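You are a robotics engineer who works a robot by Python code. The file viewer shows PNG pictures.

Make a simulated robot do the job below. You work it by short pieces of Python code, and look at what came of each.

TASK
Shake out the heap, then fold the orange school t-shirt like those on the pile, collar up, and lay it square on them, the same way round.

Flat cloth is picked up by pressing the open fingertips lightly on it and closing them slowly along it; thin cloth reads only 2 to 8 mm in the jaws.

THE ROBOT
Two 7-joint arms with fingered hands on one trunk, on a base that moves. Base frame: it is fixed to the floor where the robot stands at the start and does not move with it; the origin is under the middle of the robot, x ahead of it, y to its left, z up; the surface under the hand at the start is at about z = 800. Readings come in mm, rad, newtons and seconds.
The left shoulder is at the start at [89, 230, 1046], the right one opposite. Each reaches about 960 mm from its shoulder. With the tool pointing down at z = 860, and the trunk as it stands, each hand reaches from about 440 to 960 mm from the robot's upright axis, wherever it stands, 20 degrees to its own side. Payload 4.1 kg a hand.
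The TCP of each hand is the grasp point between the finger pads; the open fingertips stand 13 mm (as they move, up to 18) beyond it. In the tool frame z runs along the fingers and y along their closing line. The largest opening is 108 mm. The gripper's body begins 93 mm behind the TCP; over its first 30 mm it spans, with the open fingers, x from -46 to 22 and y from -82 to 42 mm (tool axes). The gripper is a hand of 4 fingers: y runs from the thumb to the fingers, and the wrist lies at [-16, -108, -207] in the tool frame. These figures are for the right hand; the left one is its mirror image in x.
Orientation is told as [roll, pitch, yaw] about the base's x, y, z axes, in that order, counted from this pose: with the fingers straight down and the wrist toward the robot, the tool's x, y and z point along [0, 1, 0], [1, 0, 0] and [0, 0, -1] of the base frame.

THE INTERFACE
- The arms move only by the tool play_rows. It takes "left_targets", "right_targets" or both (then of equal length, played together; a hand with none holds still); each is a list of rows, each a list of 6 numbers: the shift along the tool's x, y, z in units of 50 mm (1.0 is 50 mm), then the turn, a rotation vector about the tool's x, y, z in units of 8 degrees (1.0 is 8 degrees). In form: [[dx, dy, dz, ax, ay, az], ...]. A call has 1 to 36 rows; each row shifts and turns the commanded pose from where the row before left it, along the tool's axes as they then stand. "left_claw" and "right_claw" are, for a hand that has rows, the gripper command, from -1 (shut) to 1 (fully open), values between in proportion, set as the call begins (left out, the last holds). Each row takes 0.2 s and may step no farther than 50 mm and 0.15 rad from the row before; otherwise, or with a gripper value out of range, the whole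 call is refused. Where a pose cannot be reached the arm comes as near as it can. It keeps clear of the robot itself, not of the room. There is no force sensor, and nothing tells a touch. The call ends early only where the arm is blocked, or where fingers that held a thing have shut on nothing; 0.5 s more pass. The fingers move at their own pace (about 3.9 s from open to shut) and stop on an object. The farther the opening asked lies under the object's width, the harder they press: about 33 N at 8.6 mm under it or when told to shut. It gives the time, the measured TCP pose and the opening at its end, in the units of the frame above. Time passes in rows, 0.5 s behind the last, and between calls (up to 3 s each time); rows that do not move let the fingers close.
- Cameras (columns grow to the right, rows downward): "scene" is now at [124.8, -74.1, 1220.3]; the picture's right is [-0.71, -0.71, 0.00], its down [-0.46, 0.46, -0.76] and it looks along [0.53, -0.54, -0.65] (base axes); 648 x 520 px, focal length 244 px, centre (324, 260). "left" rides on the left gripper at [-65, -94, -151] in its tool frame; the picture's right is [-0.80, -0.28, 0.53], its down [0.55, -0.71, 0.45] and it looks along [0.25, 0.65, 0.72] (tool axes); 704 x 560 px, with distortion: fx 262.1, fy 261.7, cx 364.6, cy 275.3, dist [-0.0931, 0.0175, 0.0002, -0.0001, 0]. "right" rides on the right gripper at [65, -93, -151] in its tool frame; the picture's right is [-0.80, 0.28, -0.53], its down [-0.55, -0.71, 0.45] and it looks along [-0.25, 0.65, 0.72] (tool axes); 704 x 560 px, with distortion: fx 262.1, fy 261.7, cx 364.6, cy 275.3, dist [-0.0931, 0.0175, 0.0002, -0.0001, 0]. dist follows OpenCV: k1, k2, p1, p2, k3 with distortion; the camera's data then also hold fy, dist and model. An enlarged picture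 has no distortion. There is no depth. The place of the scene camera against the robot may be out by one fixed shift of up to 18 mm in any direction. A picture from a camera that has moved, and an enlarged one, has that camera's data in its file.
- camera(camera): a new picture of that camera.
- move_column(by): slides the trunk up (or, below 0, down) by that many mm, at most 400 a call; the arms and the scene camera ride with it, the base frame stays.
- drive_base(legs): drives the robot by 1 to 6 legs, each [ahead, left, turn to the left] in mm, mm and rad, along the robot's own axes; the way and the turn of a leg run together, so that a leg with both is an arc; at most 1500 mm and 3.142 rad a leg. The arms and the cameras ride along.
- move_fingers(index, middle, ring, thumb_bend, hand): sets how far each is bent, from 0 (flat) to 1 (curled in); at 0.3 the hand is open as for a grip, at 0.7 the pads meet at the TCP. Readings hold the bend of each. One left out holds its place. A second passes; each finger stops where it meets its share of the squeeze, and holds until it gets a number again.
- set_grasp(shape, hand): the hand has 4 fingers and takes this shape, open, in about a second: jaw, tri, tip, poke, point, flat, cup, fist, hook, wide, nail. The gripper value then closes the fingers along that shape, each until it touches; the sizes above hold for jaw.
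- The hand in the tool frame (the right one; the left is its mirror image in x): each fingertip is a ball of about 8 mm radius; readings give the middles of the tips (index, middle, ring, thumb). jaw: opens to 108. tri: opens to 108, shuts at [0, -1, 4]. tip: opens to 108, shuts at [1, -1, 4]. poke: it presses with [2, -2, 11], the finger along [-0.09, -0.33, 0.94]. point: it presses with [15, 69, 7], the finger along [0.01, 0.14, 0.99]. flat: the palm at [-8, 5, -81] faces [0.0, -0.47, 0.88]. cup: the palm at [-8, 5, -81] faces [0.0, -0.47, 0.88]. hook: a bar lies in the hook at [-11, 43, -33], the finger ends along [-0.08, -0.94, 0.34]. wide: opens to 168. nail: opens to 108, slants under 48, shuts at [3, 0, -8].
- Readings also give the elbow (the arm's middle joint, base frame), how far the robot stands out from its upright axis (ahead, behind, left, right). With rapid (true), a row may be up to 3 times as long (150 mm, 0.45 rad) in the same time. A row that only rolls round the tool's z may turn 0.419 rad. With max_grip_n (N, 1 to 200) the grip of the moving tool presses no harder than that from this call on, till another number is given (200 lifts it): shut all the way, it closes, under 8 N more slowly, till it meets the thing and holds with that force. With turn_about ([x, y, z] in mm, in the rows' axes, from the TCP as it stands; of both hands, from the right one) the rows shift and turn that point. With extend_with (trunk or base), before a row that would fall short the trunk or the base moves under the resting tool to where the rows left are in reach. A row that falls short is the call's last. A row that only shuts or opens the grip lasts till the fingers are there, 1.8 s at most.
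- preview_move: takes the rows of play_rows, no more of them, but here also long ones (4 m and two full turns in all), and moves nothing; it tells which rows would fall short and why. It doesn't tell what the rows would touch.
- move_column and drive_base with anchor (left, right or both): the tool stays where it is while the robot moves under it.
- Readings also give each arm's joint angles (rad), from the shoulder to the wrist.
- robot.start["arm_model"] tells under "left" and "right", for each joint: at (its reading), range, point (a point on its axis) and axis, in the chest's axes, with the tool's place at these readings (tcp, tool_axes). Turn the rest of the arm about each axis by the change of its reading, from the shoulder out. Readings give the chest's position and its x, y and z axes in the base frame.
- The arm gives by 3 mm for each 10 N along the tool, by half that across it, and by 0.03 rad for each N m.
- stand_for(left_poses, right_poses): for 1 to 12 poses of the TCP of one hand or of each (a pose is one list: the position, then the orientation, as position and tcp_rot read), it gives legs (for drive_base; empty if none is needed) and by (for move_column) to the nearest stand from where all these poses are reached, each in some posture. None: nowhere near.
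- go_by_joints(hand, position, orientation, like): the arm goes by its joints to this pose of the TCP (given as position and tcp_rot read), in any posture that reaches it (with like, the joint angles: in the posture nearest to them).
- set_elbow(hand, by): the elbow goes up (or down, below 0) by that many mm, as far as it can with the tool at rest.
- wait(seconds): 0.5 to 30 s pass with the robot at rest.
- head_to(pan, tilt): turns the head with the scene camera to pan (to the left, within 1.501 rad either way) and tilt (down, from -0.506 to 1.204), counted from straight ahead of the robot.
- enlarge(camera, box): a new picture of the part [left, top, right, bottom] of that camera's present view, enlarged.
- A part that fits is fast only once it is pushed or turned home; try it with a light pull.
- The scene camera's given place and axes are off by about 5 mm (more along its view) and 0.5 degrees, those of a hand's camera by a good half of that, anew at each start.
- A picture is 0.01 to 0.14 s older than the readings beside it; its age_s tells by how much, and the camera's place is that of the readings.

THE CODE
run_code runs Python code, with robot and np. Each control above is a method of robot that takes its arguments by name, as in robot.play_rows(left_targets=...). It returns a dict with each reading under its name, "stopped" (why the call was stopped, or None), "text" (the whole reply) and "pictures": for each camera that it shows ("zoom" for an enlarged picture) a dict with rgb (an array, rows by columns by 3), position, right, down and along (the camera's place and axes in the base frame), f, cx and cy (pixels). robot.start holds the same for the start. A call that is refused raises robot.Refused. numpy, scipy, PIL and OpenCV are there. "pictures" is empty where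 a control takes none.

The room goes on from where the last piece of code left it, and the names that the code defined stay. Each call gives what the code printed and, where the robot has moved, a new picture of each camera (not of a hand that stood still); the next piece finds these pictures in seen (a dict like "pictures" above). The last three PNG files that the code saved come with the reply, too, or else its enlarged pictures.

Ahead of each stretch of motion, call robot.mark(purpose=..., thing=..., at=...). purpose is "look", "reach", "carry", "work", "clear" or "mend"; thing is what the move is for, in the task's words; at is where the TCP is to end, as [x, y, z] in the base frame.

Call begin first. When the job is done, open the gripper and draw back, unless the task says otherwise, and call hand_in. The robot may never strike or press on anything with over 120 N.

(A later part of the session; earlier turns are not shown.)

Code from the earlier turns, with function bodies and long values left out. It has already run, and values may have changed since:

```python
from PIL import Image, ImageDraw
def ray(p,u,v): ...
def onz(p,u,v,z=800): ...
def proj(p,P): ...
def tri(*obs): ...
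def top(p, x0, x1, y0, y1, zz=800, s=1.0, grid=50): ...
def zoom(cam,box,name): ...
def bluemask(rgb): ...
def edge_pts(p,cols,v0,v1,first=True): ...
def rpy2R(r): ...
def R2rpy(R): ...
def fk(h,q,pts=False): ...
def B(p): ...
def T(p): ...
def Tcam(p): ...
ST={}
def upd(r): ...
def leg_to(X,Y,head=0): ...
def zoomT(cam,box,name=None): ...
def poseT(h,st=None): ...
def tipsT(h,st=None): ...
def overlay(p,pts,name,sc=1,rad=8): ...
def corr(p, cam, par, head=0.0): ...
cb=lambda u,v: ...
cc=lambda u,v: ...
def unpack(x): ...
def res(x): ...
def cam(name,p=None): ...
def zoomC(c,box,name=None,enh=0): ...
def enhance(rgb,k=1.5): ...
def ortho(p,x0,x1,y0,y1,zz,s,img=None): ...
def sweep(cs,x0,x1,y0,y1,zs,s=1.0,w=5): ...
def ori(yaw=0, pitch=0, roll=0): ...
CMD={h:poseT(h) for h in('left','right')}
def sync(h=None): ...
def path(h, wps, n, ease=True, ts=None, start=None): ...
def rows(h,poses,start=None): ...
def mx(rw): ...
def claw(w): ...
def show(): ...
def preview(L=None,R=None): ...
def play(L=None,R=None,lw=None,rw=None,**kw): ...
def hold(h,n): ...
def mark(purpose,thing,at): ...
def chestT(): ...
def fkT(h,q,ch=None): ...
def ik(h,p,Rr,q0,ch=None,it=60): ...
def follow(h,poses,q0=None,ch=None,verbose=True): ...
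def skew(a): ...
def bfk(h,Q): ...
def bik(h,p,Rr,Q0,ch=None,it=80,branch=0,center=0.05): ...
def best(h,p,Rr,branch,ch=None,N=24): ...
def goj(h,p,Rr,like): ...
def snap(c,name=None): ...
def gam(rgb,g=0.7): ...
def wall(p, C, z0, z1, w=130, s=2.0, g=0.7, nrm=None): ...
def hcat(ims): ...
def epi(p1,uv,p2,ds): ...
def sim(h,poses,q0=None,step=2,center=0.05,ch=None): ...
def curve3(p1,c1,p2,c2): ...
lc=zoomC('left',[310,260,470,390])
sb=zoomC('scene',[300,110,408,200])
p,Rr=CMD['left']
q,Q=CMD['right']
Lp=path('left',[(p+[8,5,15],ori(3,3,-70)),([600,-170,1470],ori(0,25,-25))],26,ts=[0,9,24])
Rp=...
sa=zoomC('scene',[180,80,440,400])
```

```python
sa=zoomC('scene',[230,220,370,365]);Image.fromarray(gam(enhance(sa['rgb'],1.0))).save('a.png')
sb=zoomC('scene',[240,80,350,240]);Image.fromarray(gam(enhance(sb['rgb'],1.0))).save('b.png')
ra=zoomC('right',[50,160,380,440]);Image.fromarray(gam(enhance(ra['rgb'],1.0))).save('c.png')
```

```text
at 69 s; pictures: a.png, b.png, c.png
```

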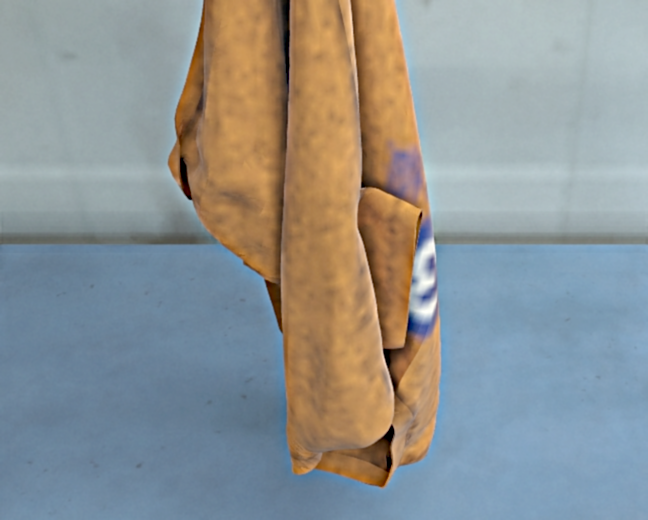

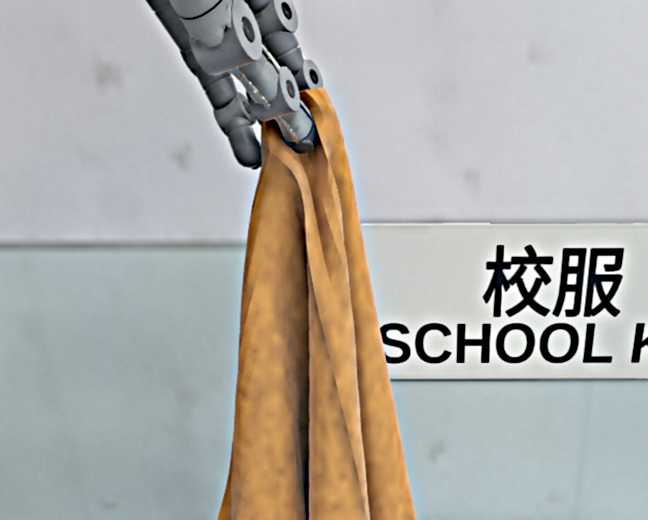

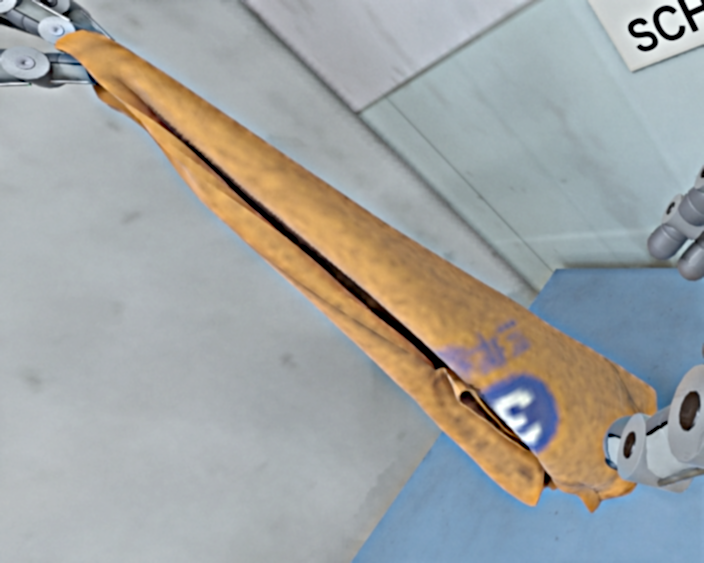

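```python
la=zoomC('left',[320,270,440,390]);Image.fromarray(gam(enhance(la['rgb'],1.0))).save('a.png')
lb=zoomC('left',[310,370,540,560]);Image.fromarray(gam(enhance(lb['rgb'],1.0))).save('b.png')
rb=zoomC('right',[40,150,140,240]);Image.fromarray(gam(enhance(rb['rgb'],1.0))).save('c.png')
```

```text
at 69 s; pictures: a.png, b.png, c.png
```

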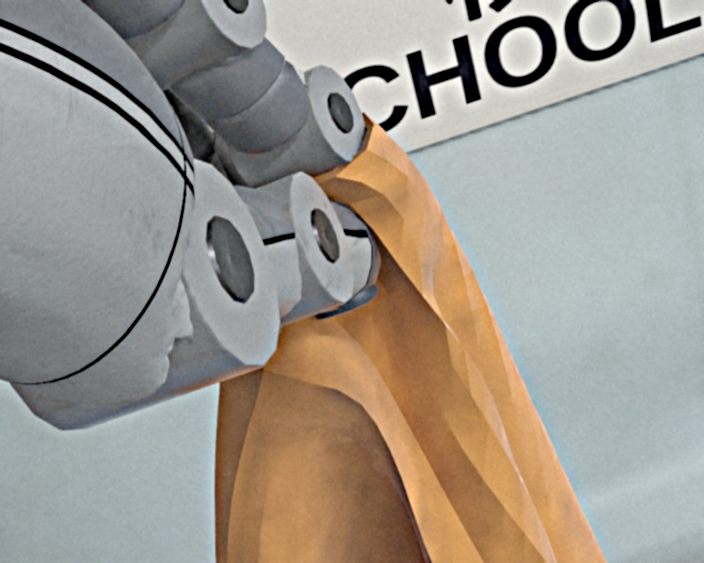

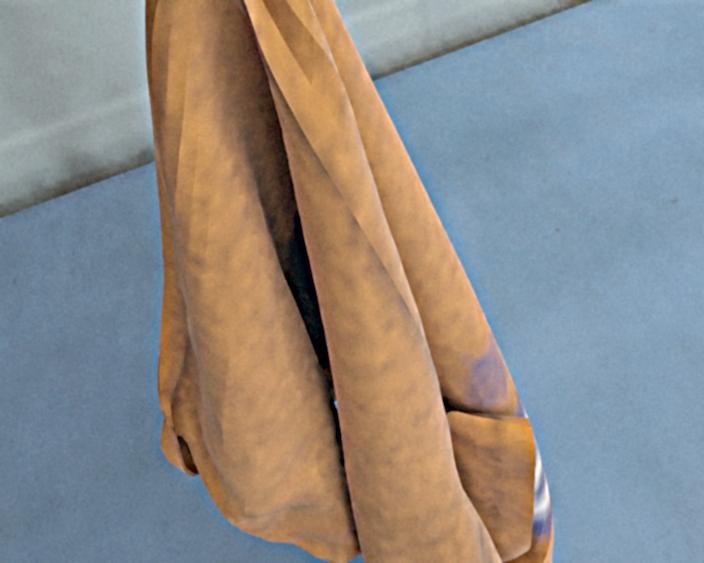

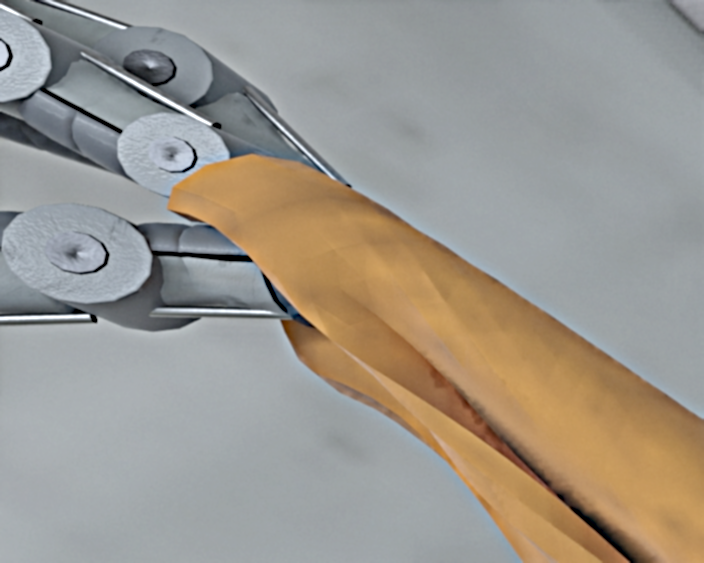

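```python
print('corner',tri((sa,168,160),(lb,162,445)),tri((sa,190,198),(lb,196,474)),tri((sa,277,283),(lb,352,560)),tri((sa,365,187),(lb,450,410)))
for pos in [(520,-100,1450),(480,-60,1440)]:
  for yaw,pit,rol in [(-120,30,0),(-135,25,15),(-150,20,30),(-165,10,35),(-180,0,40),(-180,-15,35)]:
    Lp=path('left',[(pos,ori(yaw/2,25,(rol-25)/2)),(pos,ori(yaw,pit,rol))],14,ease=False)
    print(pos,yaw,pit,rol,end=' ');sim('left',Lp,step=99)
```

```text
corner (array([ 596.2,  -83.4, 1195.9]), [0.2, 0.2]) (array([ 592.6,  -93. , 1170.1]), [0.9, 0.9]) (array([ 561.6, -148.3, 1128. ]), [0.1, 0.1]) (array([ 572.1, -206.3, 1193.1]), [2.5, 2.5])
(520, -100, 1450) -120 30 0 13 [ 520. -100. 1450.] [1.43, 0.78, -0.16, 1.42, 2.48, -1.8, -0.5] [0.] [0.2] [ 438.  175. 1318.]
(520, -100, 1450) -135 25 15 13 [ 520. -100. 1450.] [1.46, 0.8, -0.18, 1.42, 2.5, -1.84, -0.76] [0.] [0.17] [ 436.  177. 1330.]
(520, -100, 1450) -150 20 30 13 [ 520. -100. 1450.] [1.45, 0.79, -0.15, 1.44, 2.52, -1.87, -1.03] [0.] [0.14] [ 436.  177. 1325.]
(520, -100, 1450) -165 10 35 13 [ 520. -100. 1450.] [1.55, 0.81, -0.27, 1.35, 2.61, -1.99, -1.34] [0.] [0.02] [ 434.  170. 1359.]
(520, -100, 1450) -180 0 40 13 [ 520. -100. 1450.] [1.75, 0.96, -0.72, 1.28, 2.8, -2.01, -1.88] [0.] [0.0] [ 401.  188. 1430.]
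(520, -100, 1450) -180 -15 35 13 [ 520. -100. 1450.] [1.76, 0.98, -0.65, 1.45, 2.6, -1.99, -1.91] [0.] [0.02] [ 394.  195. 1436.]
(480, -60, 1440) -120 30 0 13 [ 480.  -60. 1440.] [1.32, 0.85, -0.05, 1.57, 2.55, -1.8, -0.42] [0.] [0.21] [ 419.  211. 1292.]
(480, -60, 1440) -135 25 15 13 [ 480.  -60. 1440.] [1.36, 0.87, -0.07, 1.57, 2.57, -1.84, -0.68] [0.] [0.17] [ 418.  213. 1304.]
(480, -60, 1440) -150 20 30 13 [ 480.  -60. 1440.] [1.34, 0.85, -0.03, 1.58, 2.6, -1.86, -0.95] [0.] [0.14] [ 419.  211. 1299.]
(480, -60, 1440) -165 10 35 13 [ 480.  -60. 1440.] [1.43, 0.87, -0.14, 1.51, 2.68, -1.99, -1.23] [0.] [0.02] [ 420.  205. 1329.]
(480, -60, 1440) -180 0 40 13 [ 480.  -60. 1440.] [1.6, 1.04, -0.51, 1.46, 2.83, -2.01, -1.75] [0.] [0.0] [ 388.  229. 1392.]
(480, -60, 1440) -180 -15 35 13 [ 480.  -60. 1440.] [1.66, 1.09, -0.52, 1.6, 2.67, -1.99, -1.84] [0.] [0.02] [ 373.  238. 1414.]
at 69 s; pictures: none, as the robot has not moved
```

```python
mark('reach','orange school t-shirt (second hem corner)',[580,-200,1180])
Lp=path('left',[([550,-150,1465],ori(-75,28,0)),([520,-130,1460],ori(-148,22,28))],26)
Rp=path('right',[([565,-340,1195],ori(0,0,70))],26)
preview(Lp,Rp);sim('left',Lp,step=13)
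play(Lp,Rp);show();print(ST['left_fingertips'],ST['left_bend'])
sa=zoomC('scene',[180,80,440,400]);Image.fromarray(gam(enhance(sa['rgb'],1.0))).save('a.png')
```

```text
L (5.1, 0.099) R (6.3, 0.008) every row is in reach
left fingertips at the last pose, as now bent (base frame): [[421.0, -314.0, 1454.0], [434.0, -329.0, 1461.0], [440.0, -342.0, 1471.0], [431.0, -318.0, 1457.0]]
right fingertips at the last pose, as now bent (base frame): [[435.0, -541.0, 1201.0], [433.0, -546.0, 1184.0], [429.0, -556.0, 1169.0], [353.0, -514.0, 1189.0]]
12 [ 550. -150. 1465.] [1.65, 1.23, -0.73, 1.88, 2.19, -0.98, -0.05] [0.] [0.64] [ 340.  272. 1414.]
25 [ 520. -130. 1460.] [1.48, 0.73, -0.15, 1.43, 2.48, -1.83, -0.96] [0.] [0.18] [ 446.  155. 1330.]
left [ 520.2 -129.1 1459.8] err [ 0.2  0.9 -0.2] rot err 0.004 w 0.0 q [1.56, 0.88, -0.39, 1.41, 2.64, -1.73, -1.11] elb [ 419.8  188.6 1368. ]
right [ 565.9 -340.1 1194.6] err [ 0.9 -0.1 -0.4] rot err 0.009 w 69.1 q [0.56, 1.14, -0.53, 2.39, 0.9, -0.59, 1.82] elb [ 247.8 -793.5 1147. ]
t 75.0 chest [   7.3 -230.1 1264.6]
[[-9.6, 5.9, 4.3], [9.9, 1.4, 4.2], [26.9, -0.6, 0.7], [-1.9, -1.6, 2.1]] [0.67, 0.71, 0.72, 0.71]
at 76 s; pictures: scene, right, left, a.png
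```

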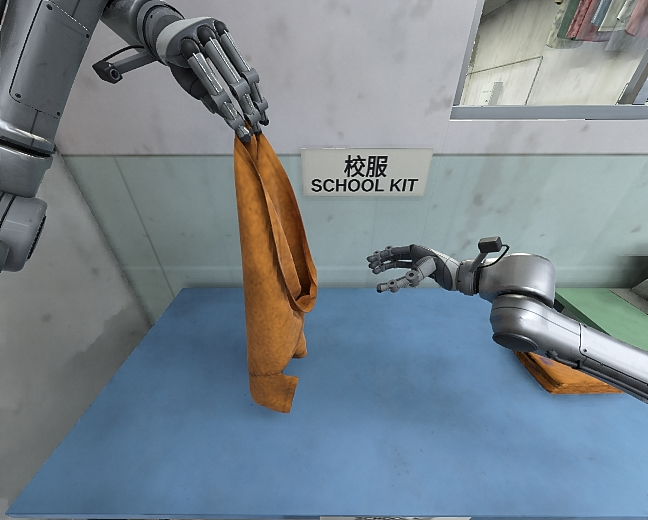

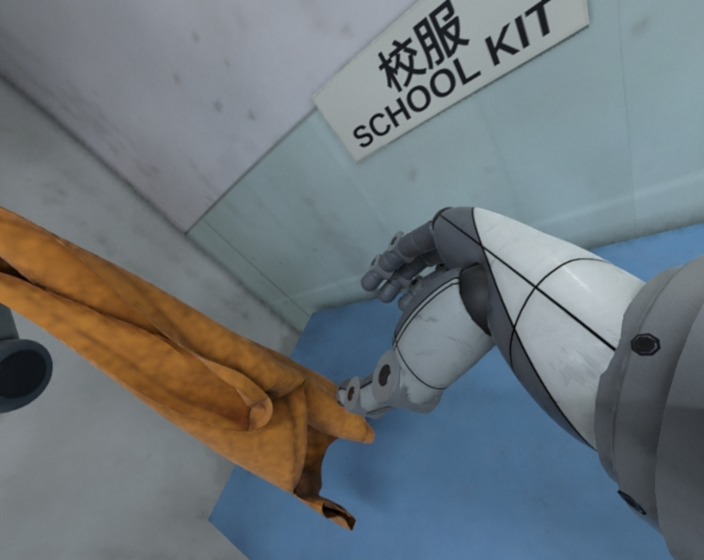

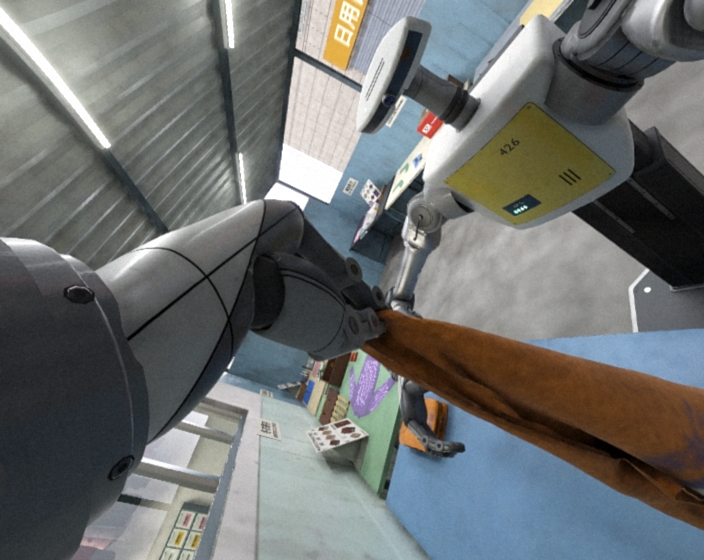

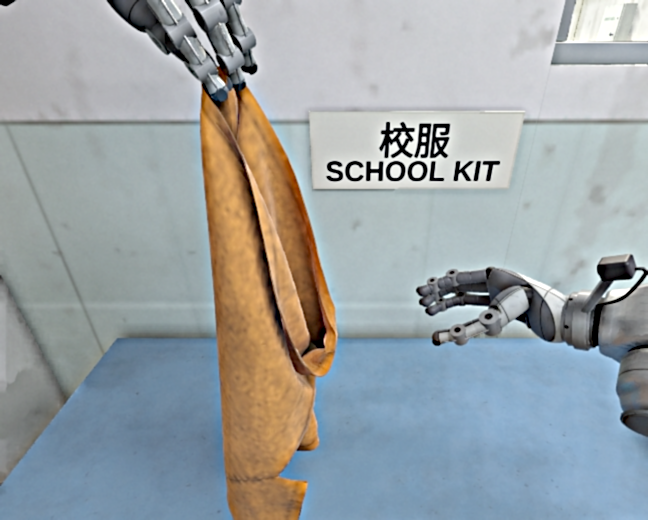

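```python
sa=zoomC('scene',[250,235,358,335]);Image.fromarray(gam(enhance(sa['rgb'],1.0))).save('a.png')
ra=zoomC('right',[150,310,350,490]);Image.fromarray(gam(enhance(ra['rgb'],1.0))).save('b.png')
sb=zoomC('scene',[215,100,335,260]);Image.fromarray(gam(enhance(sb['rgb'],1.0))).save('c.png')
```

```text
at 77 s; pictures: a.png, b.png, c.png
```

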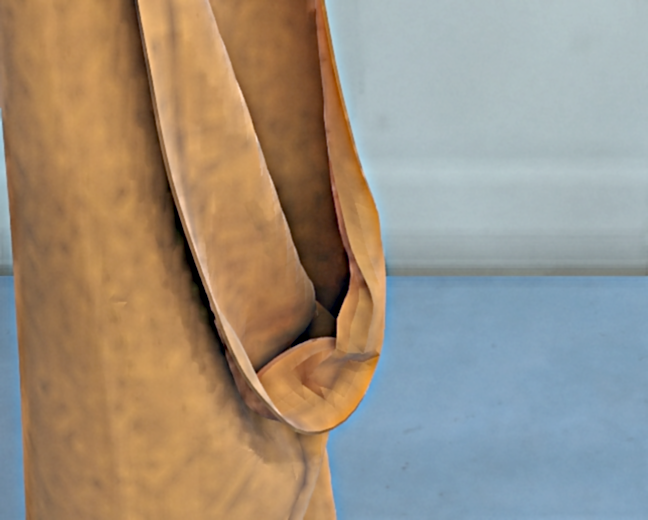

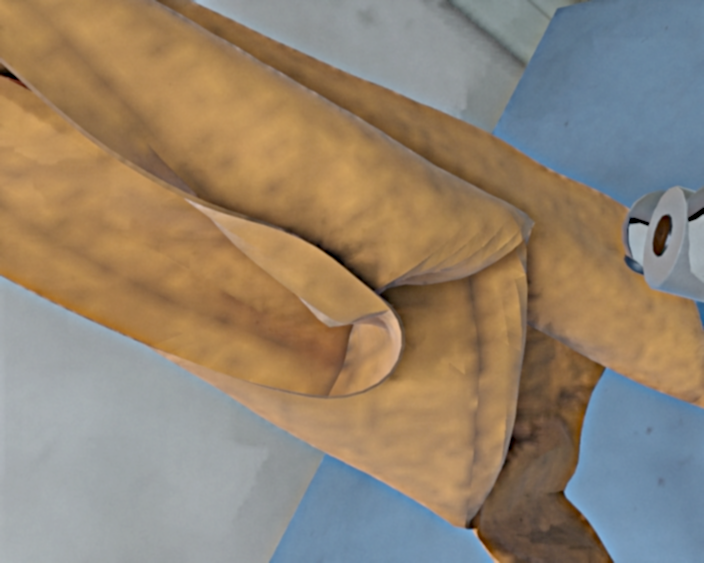

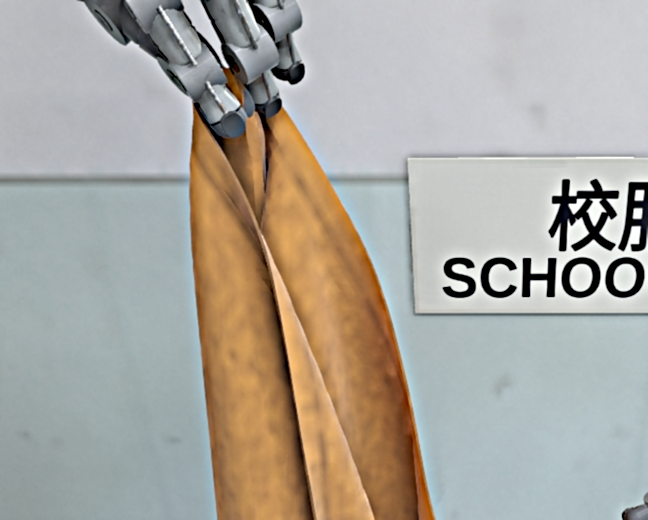

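```python
rb=zoomC('right',[220,375,320,455]);Image.fromarray(gam(enhance(rb['rgb'],1.5))).save('a.png')
sc_=zoomC('scene',[280,275,335,325]);Image.fromarray(gam(enhance(sc_['rgb'],1.5))).save('b.png')
print('kink',tri((sa,337,350),(ra,330,324)),'k2',tri((sa,378,355),(ra,388,310)))
print('near edge',curve3(ra,[(0,275),(165,353),(260,385),(330,397),(385,383),(401,345),(388,312)],sa,[(137,0),(165,170),(215,310),(255,385),(280,417),(305,433),(335,425),(360,400),(379,358)]))
print('far edge',curve3(ra,[(20,82),(100,145),(190,200),(300,298)],sa,[(317,0),(325,130),(340,215),(350,285),(337,315),(337,350)]))
print('far fold',curve3(ra,[(240,217),(300,238),(360,278)],sa,[(325,0),(355,150),(378,210),(386,290),(380,355)]))
```

```text
kink (array([ 496.3, -197.2, 1174.6]), [1.5, 1.5]) k2 (array([ 504.7, -211.3, 1165.5]), [0.8, 0.8])
near edge [([475.9, -152.0, 1250.6], np.float64(0.3)), ([473.6, -163.9, 1201.0], np.float64(0.1)), ([475.1, -173.6, 1172.3], np.float64(0.1)), ([478.7, -200.9, 1162.7], np.float64(0.1)), ([488.6, -194.9, 1144.6], np.float64(1.6)), ([500.2, -179.1, 1134.5], np.float64(0.1)), ([508.8, -167.8, 1139.6], np.float64(0.2))]
far edge [([513.9, -194.8, 1287.1], np.float64(0.0)), ([509.8, -195.4, 1261.9], np.float64(0.2)), ([507.6, -198.6, 1233.7], np.float64(0.1)), ([498.3, -197.1, 1187.1], np.float64(0.2))]
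far fold [([507.9, -212.8, 1223.5], np.float64(0.3)), ([510.0, -213.7, 1204.8], np.float64(0.0)), ([508.3, -213.3, 1180.6], np.float64(0.2))]
at 77 s; pictures: a.png, b.png
```

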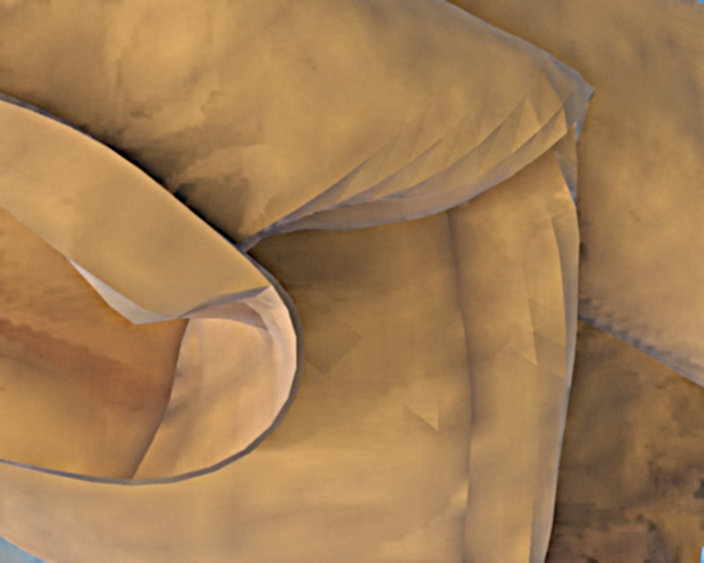

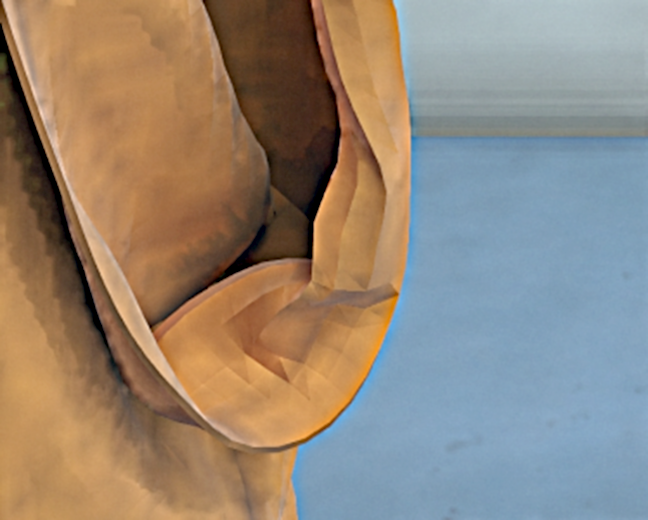

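```python
G3=np.array([494,-190,1175.]);RG3=ori(-10,28,75)
mark('reach','orange school t-shirt (second hem corner)',G3)
Rp=path('right',[(G3-RG3[:,2]*60,RG3),(G3,RG3)],12,ts=[0,6,12])
preview(R=Rp);sim('right',Rp,step=6);print(RG3)
```

```text
R (32.4, 0.109) every row is in reach
right fingertips at the last pose, as now bent (base frame): [[417.0, -378.0, 1201.0], [421.0, -387.0, 1185.0], [423.0, -398.0, 1171.0], [355.0, -345.0, 1150.0]]
5 [ 477. -246. 1189.] [0.43, 0.81, -0.89, 2.5, -0.45, -0.72, 2.22] [0.] [0.01] [ 246. -717. 1025.]
11 [ 494. -190. 1175.] [0.46, 0.59, -0.93, 2.4, -0.43, -0.78, 2.06] [0.] [0.11] [ 267. -645.  980.]
[[-0.4  0.9  0.3]
 [ 0.3 -0.2  0.9]
 [ 0.9  0.5 -0.2]]
at 77 s; pictures: scene
```

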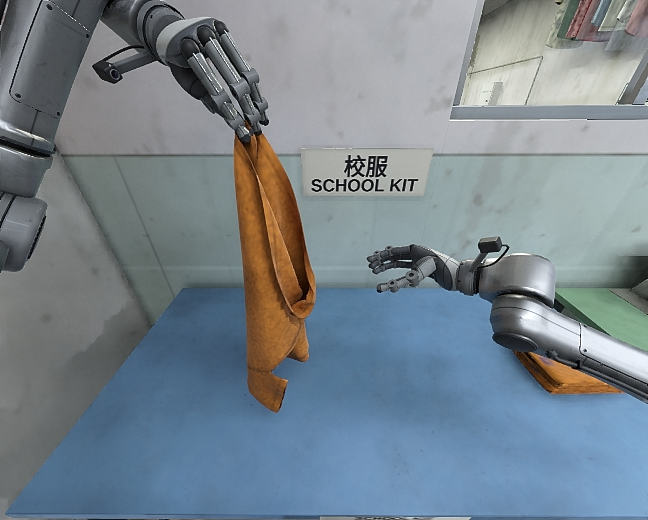

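```python
s_old=snap('scene');upd(robot.wait(seconds=1.5));s_new=snap('scene')
print(np.abs(s_old['rgb'].astype(int)-s_new['rgb'])[130:420,220:330].mean())
rb=zoomC('right',[200,350,330,454]);Image.fromarray(gam(enhance(rb['rgb'],1.5))).save('a.png')
sc_=zoomC('scene',[270,265,345,335]);Image.fromarray(gam(enhance(sc_['rgb'],1.5))).save('b.png')
```

```text
9.40025078369906
at 78 s; pictures: scene, a.png, b.png
```

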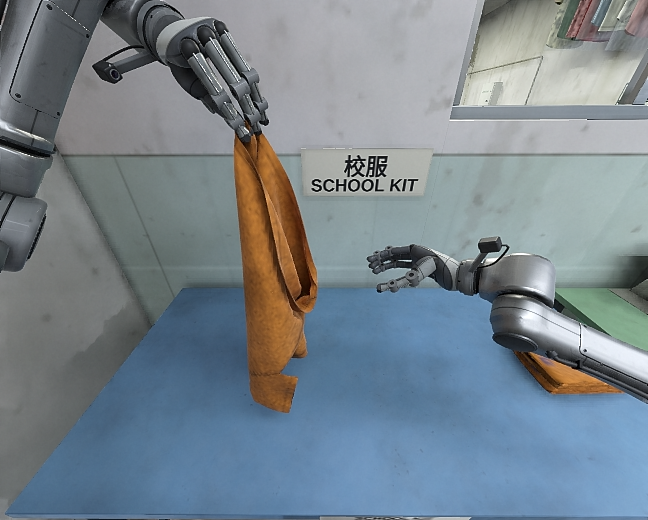

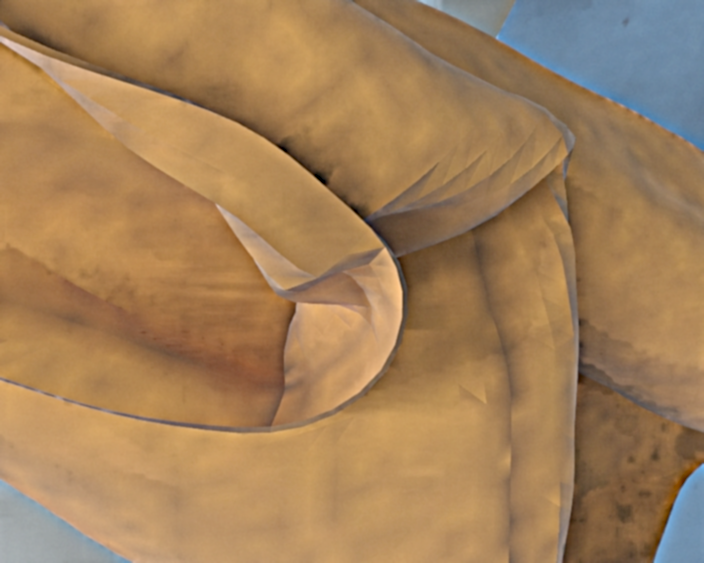

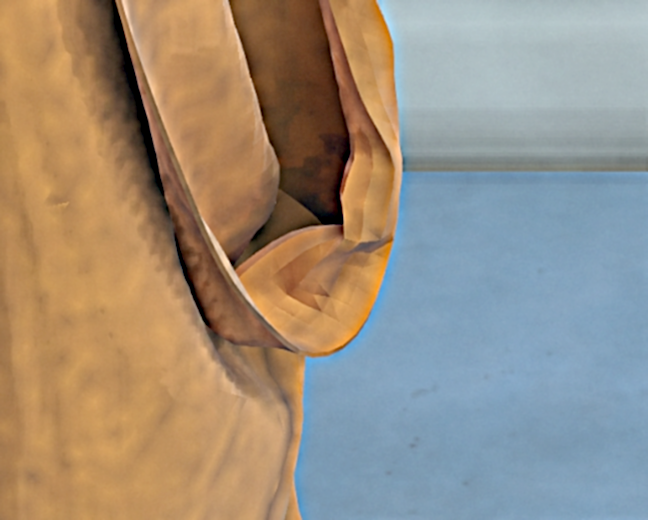

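```python
def omask(rgb):
    r,g,b=[rgb[...,i].astype(int) for i in range(3)]
    return (r>b+25)&(r>g+10)
for i in range(6):
    r=upd(robot.wait(seconds=0.7));m=omask(snap('scene')['rgb'])
    print(ST['clock'],[np.where(m[v,200:340])[0][[0,-1]]+200 for v in(290,305,350,390)])
rb=zoomC('right',[200,350,330,454]);Image.fromarray(gam(enhance(rb['rgb'],1.5))).save('a.png')
sc_=zoomC('scene',[270,265,345,335]);Image.fromarray(gam(enhance(sc_['rgb'],1.5))).save('b.png')
```

```text
78.9 [array([245, 316]), array([246, 313]), array([247, 307]), array([250, 287])]
80.1 [array([245, 316]), array([246, 313]), array([247, 307]), array([250, 288])]
81.4 [array([245, 316]), array([246, 313]), array([248, 306]), array([250, 292])]
82.1 [array([245, 316]), array([246, 313]), array([247, 306]), array([250, 291])]
82.8 [array([245, 316]), array([246, 313]), array([247, 307]), array([250, 288])]
83.6 [array([245, 316]), array([246, 313]), array([247, 307]), array([250, 287])]
at 84 s; pictures: scene, a.png, b.png
```

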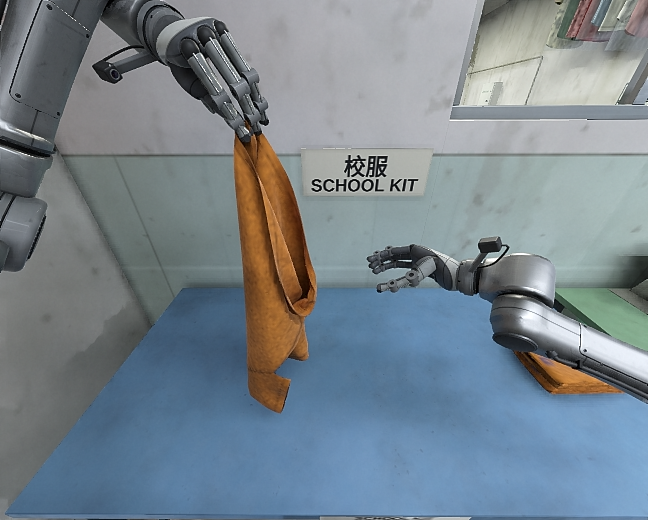

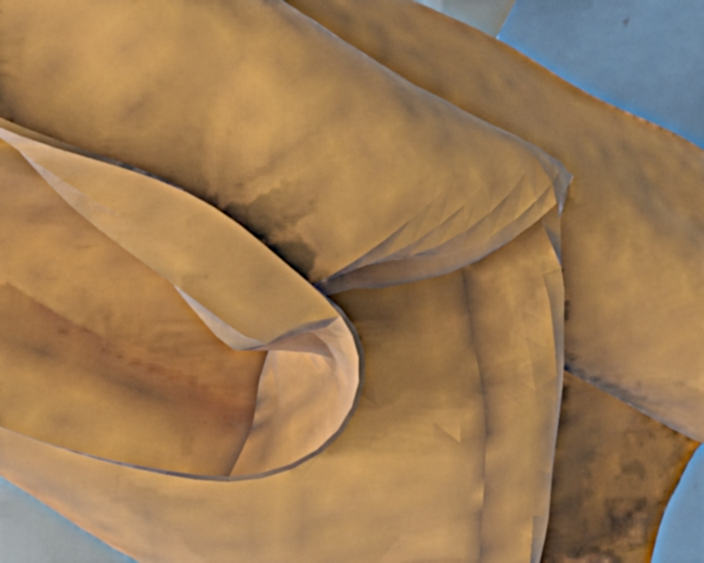

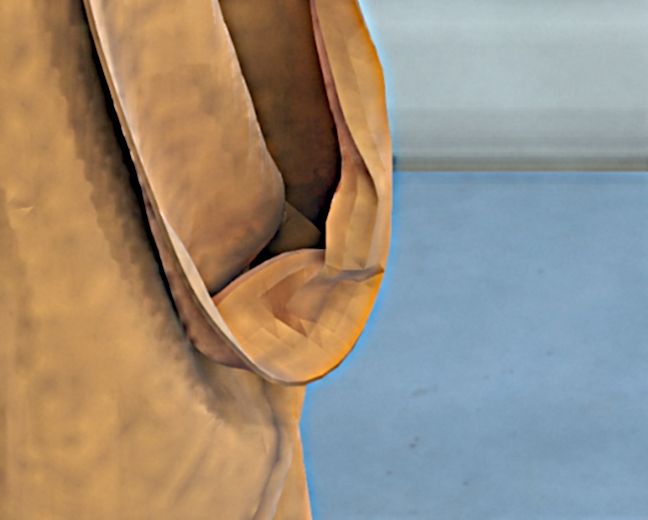

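```python
print(tri((rb,340,317),(sc_,383,270)))
G3=np.array([495,-191,1174.]);RG3=ori(-5,26,75)
Rp=path('right',[(G3-RG3[:,2]*55,RG3),(G3,RG3)],12,ts=[0,6,12])
play(R=Rp,rw=54);show();print(tipsT('right'))
rb=zoomC('right',[260,250,430,420]);Image.fromarray(gam(enhance(rb['rgb'],1.0))).save('a.png')
sc_=zoomC('scene',[255,255,363,345]);overlay(sc_,tipsT('right'),'b.png')
```

```text
(array([ 510.4, -213.2, 1165. ]), [1.0, 1.0])
left [ 520.  -128.1 1459.8] err [ 0.   1.9 -0.2] rot err 0.003 w 0.0 q [1.55, 0.88, -0.39, 1.41, 2.64, -1.73, -1.11] elb [ 419.4  189.5 1368. ]
right [ 495.7 -191.4 1173.4] err [ 0.7 -0.4 -0.6] rot err 0.004 w 54.1 q [0.46, 0.62, -0.88, 2.4, -0.27, -0.69, 2.0] elb [ 264.4 -655.7  986. ]
t 87.2 chest [   7.1 -229.3 1264.9]
[[ 524.  -187.5 1195.4]
 [ 531.9 -192.5 1179.7]
 [ 537.6 -201.5 1165.9]
 [ 466.4 -186.7 1155.1]]
at 88 s; pictures: scene, right, a.png, b.png
```

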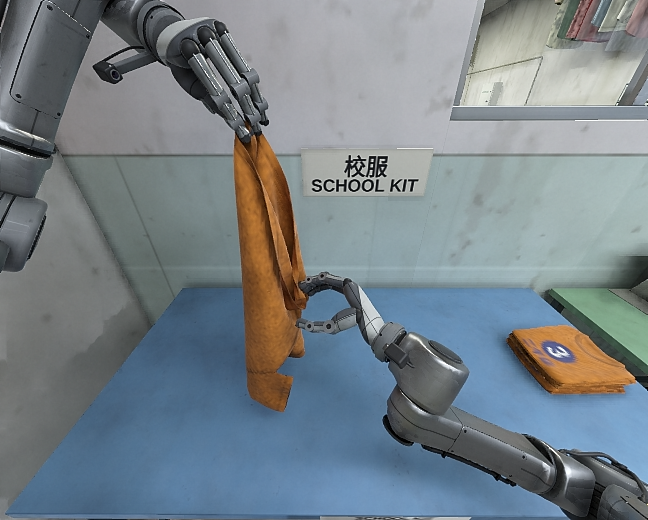

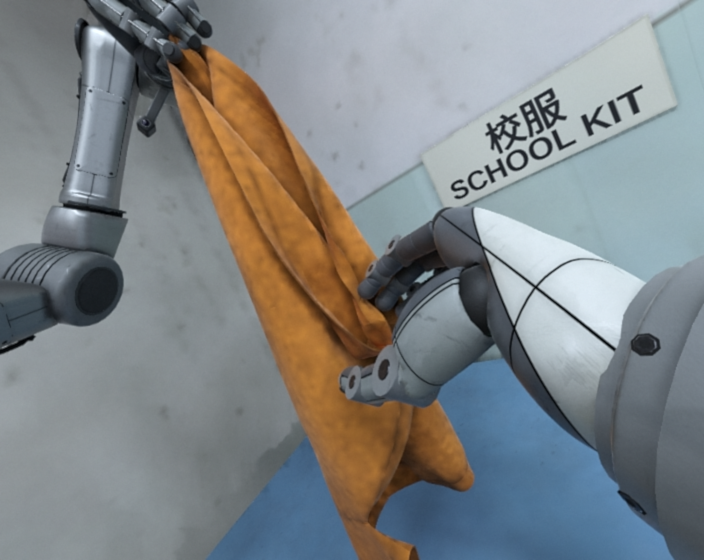

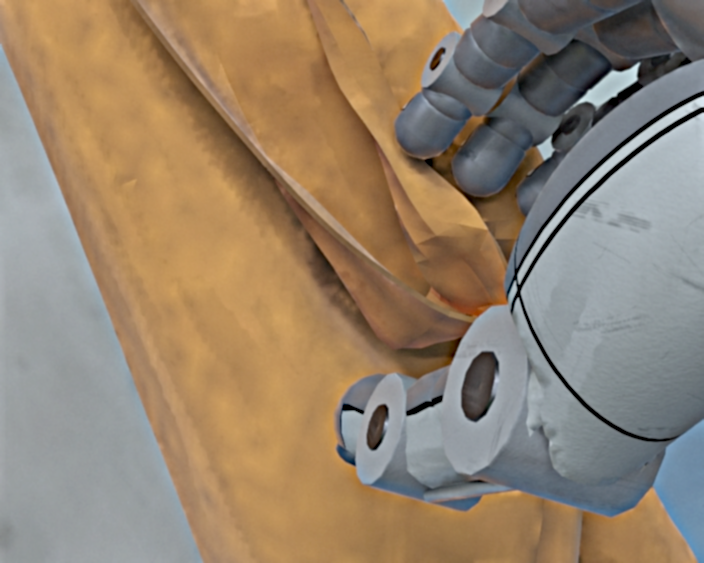

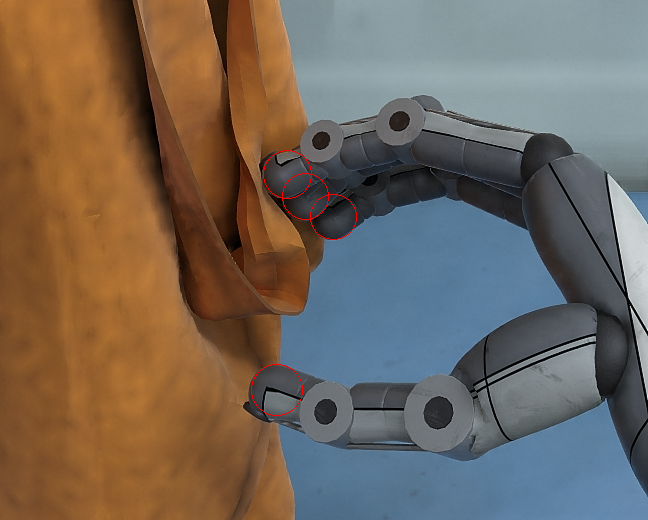

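```python
pR,RR=poseT('right')
for nm,u,v in [('kink',(303,247),(490,230)),('inner',(248,258),(415,245)),('nearfold',(195,318),(393,347)),('nearedge',(268,308),(470,320)),('upper',(237,195),(381,155))]:
    X_,e=tri((sc_,*u),(rb,*v));print(nm,X_,e,(X_-pR)@RR)
print(ST['right_fingertips'])
```

```text
kink [ 526.6 -191.8 1162.7] [0.9, 0.9] [-21.8  23.    8.2]
inner [ 518.  -174.2 1166.4] [1.9, 1.9] [-10.   15.7  22.4]
nearfold [ 515.  -154.2 1141.7] [1.8, 1.8] [-24.3   0.6  46.6]
nearedge [ 517.6 -179.6 1143.7] [1.7, 1.7] [-31.1   5.8  22.5]
upper [ 524.  -171.9 1189.5] [2.6, 2.6] [ 8.4 31.  20.3]
[[8.9, 34.7, 4.1], [-9.4, 35.3, 4.5], [-26.2, 35.0, 0.3], [-2.8, -34.6, 3.1]]
at 88 s; pictures: none, as the robot has not moved
```

```python
upd(robot.wait(seconds=1.0))
rb=zoomC('right',[320,280,420,380]);Image.fromarray(gam(enhance(rb['rgb'],1.0))).save('a.png')
sc_=zoomC('scene',[270,270,340,335]);overlay(sc_,tipsT('right'),'b.png')
l=snap('left');uv=proj(l,pR)[0];print(uv)
lb=zoomC('left',[max(0,uv[0]-90),min(uv[1]-70,420),uv[0]+90,min(uv[1]+70,560)]);overlay(lb,tipsT('right'),'c.png')
```

```text
[552.7 387.8]
at 89 s; pictures: scene, a.png, b.png, c.png
```

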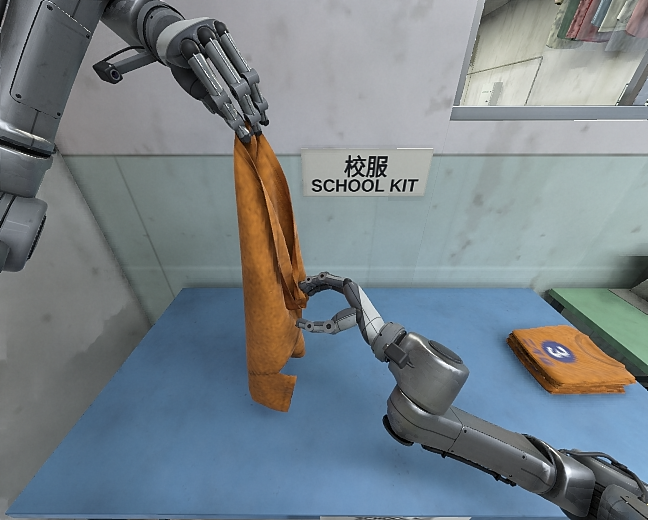

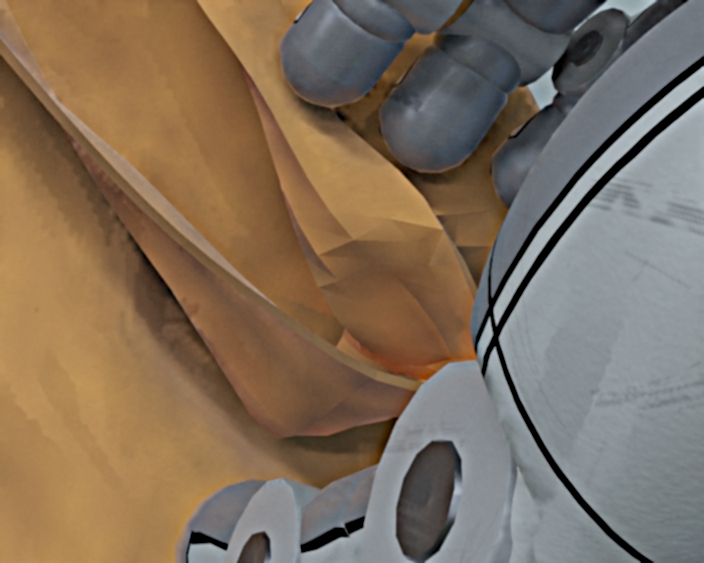

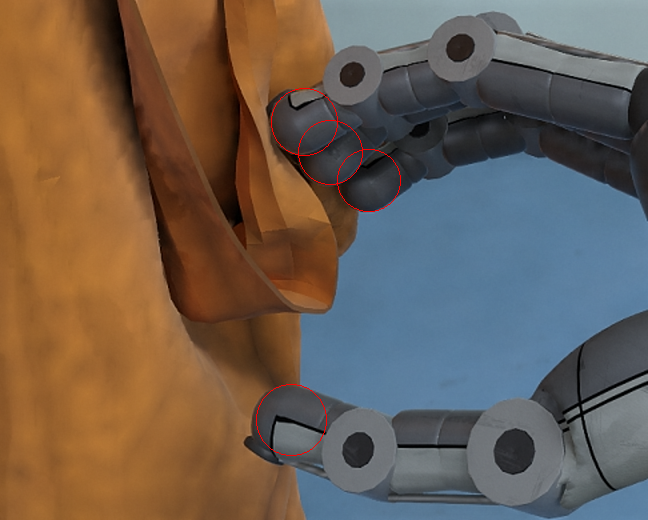

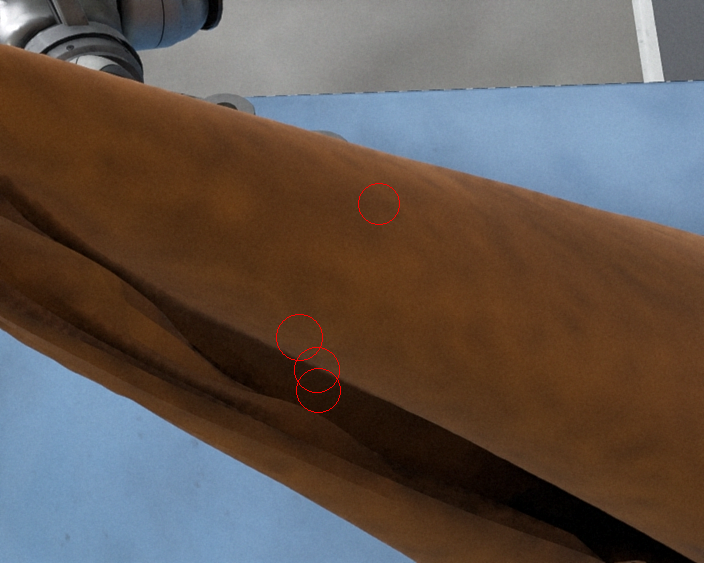

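```python
pR,RR=poseT('right')
for nm,u,v in [('kink',(322,226),(440,226)),('inner',(247,245),(318,255)),('nearfold',(185,316),(280,436)),('upper',(236,165),(247,72)),('idx',(302,122),(332,58)),('mid',(332,156),(428,122))]:
    X_,e=tri((sc_,*u),(rb,*v));print(nm,X_,e,(X_-pR)@RR)
overlay(rb,tipsT('right'),'a.png');print(rb['position'],sc_['position'])
```

```text
kink [ 525.4 -191.2 1163.4] [1.8, 1.8] [-20.5  22.2   8.4]
inner [ 517.4 -173.9 1165.8] [3.0, 3.0] [-10.1  14.8  22.7]
nearfold [ 514.3 -155.9 1142.5] [0.8, 0.8] [-23.8   0.5  44.7]
upper [ 517.3 -174.8 1193.3] [5.5, 5.5] [13.5 26.9 15.4]
idx [ 528.3 -186.6 1192.4] [0.4, 0.4] [ 4.8 37.2  6.5]
mid [ 533.9 -193.  1177.4] [0.4, 0.4] [-12.3  36.1   5. ]
[ 358.7 -307.2 1224.7] [ 151.3 -228.2 1486.1]
at 89 s; pictures: a.png
```

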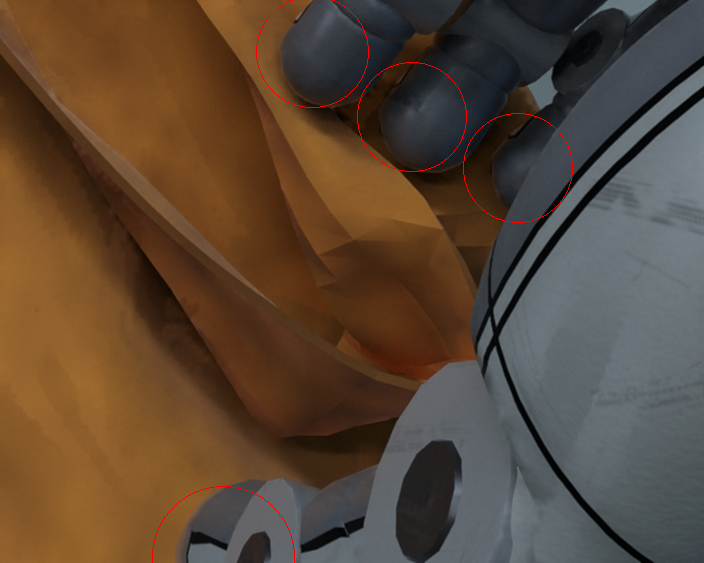

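```python
p,Rr=CMD['right']
Rp=path('right',[(p+Rr@[-16,6,0],Rr),(p+Rr@[-22,7,14],Rr)],6)+[]
Rp+=[Rp[-1]]*2
play(R=Rp);show()
rb=zoomC('right',[300,270,430,400]);Image.fromarray(gam(enhance(rb['rgb'],1.0))).save('a.png')
sc_=zoomC('scene',[265,270,335,335]);overlay(sc_,tipsT('right'),'b.png')
```

```text
left [ 520.1 -128.  1459.7] err [ 0.1  2.  -0.3] rot err 0.003 w 0.0 q [1.55, 0.88, -0.39, 1.41, 2.64, -1.73, -1.11] elb [ 419.4  189.5 1368. ]
right [ 513.3 -185.  1154. ] err [ 0.4 -0.3 -0.7] rot err 0.004 w 54.1 q [0.44, 0.59, -0.88, 2.32, -0.3, -0.61, 2.01] elb [ 260.5 -648.7  979. ]
t 91.2 chest [   7.2 -229.2 1265.3]
at 92 s; pictures: scene, right, a.png, b.png
```

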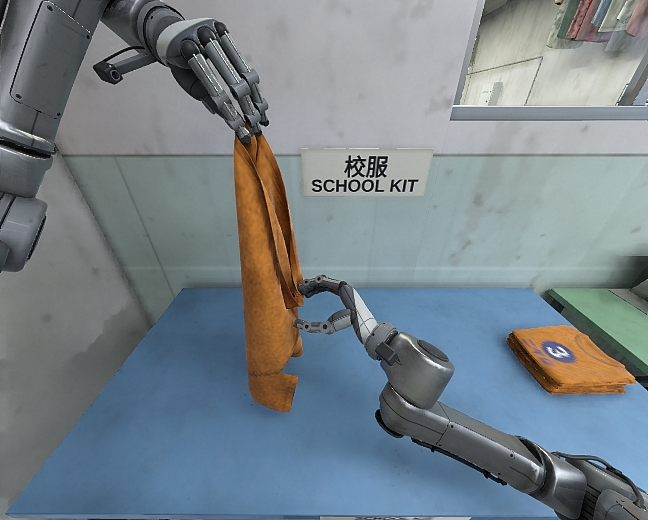

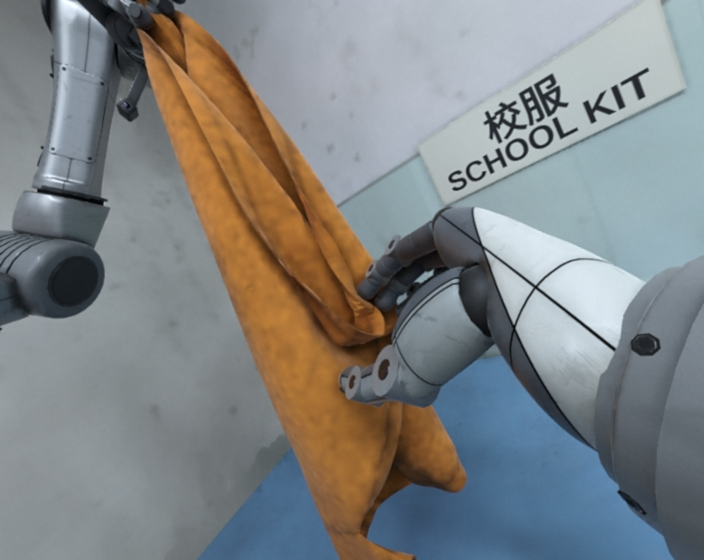

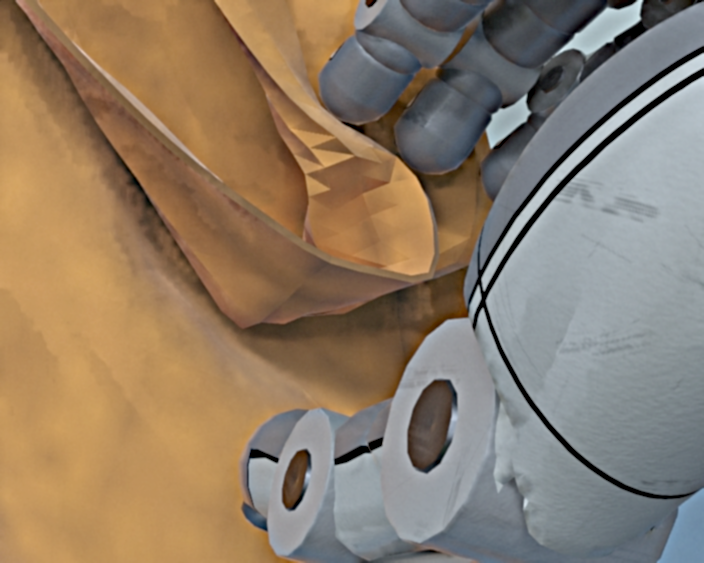

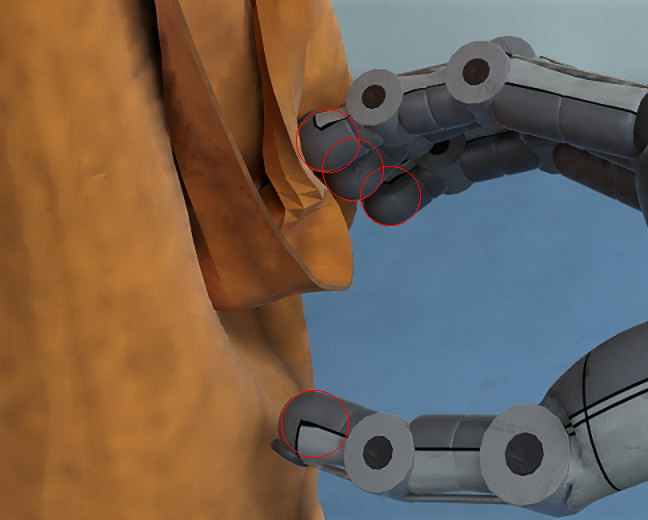

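```python
pR,RR=poseT('right')
for nm,u,v in [('kink',(328,195),(392,157)),('rim',(350,285),(432,275)),('inner',(283,228),(305,235)),('nearfold',(215,309),(242,326)),('band',(285,182),(310,152))]:
    X_,e=tri((sc_,*u),(rb,*v));print(nm,X_,e,(X_-pR)@RR)
for X_,e in curve3(rb,[(100,75),(220,185),(310,250),(400,277),(436,240),(420,185)],sc_,[(160,0),(200,70),(232,170),(275,245),(320,289),(350,287),(352,250),(345,212),(328,195),(300,170)]): print('edge',X_,e,(np.array(X_)-pR)@RR)
print(tipsT('right'))
```

```text
kink [ 544.  -180.6 1157.7] [1.3, 1.3] [-7.8 28.8  9.3]
rim [ 531.1 -186.2 1138.2] [1.2, 1.2] [-21.2   9.2   6. ]
inner [ 529.5 -168.4 1155.2] [2.1, 2.1] [-0.6 13.8 18.7]
nearfold [ 516.2 -153.3 1143.6] [0.9, 0.9] [-0.8 -4.2 33.2]
band [ 537.4 -169.9 1166.2] [0.1, 0.1] [ 5.4 25.8 16.2]
edge [506.5, -162.1, 1197.9] 0.1 [47.6 11.5 10.2]
edge [514.7, -167.2, 1171.4] 0.1 [19.8  7.6 13.2]
edge [522.2, -172.2, 1153.0] 0.0 [-0.7  6.6 14.2]
edge [523.9, -186.3, 1143.4] 0.1 [-13.8   5.    3.3]
edge [593.6, -147.3, 1121.3] 0.0 [-49.4  54.8  59.2]
edge [554.1, -177.8, 1148.6] 0.0 [-18.9  33.7  16.1]
[[ 541.6 -181.1 1176. ]
 [ 549.5 -186.1 1160.3]
 [ 555.1 -195.1 1146.5]
 [ 484.  -180.3 1135.7]]
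at 92 s; pictures: none, as the robot has not moved
```

```python
mark('mend','orange school t-shirt (second hem corner): fingers caught the hem band',[505,-255,1180])
RG3=ori(5,20,75)
Rp=path('right',[([497,-215,1160],ori(0,24,75)),([505,-258,1182],RG3)],14)
play(R=Rp,rw=68);upd(robot.wait(seconds=3));show()
rb=zoomC('right',[200,290,400,450]);Image.fromarray(gam(enhance(rb['rgb'],1.0))).save('a.png')
sc_=zoomC('scene',[270,255,360,335]);Image.fromarray(gam(enhance(sc_['rgb'],1.0))).save('b.png')
```

```text
left [ 520.1 -128.8 1459.8] err [ 0.1  1.2 -0.2] rot err 0.003 w 0.0 q [1.55, 0.88, -0.39, 1.41, 2.64, -1.73, -1.11] elb [ 419.4  189.5 1368. ]
right [ 505.6 -258.4 1181.4] err [ 0.6 -0.4 -0.6] rot err 0.005 w 66.9 q [0.48, 0.95, -0.78, 2.39, 0.04, -0.36, 2.09] elb [ 251.2 -752.1 1072. ]
t 98.1 chest [   7.1 -229.8 1265.3]
at 98 s; pictures: scene, right, a.png, b.png
```

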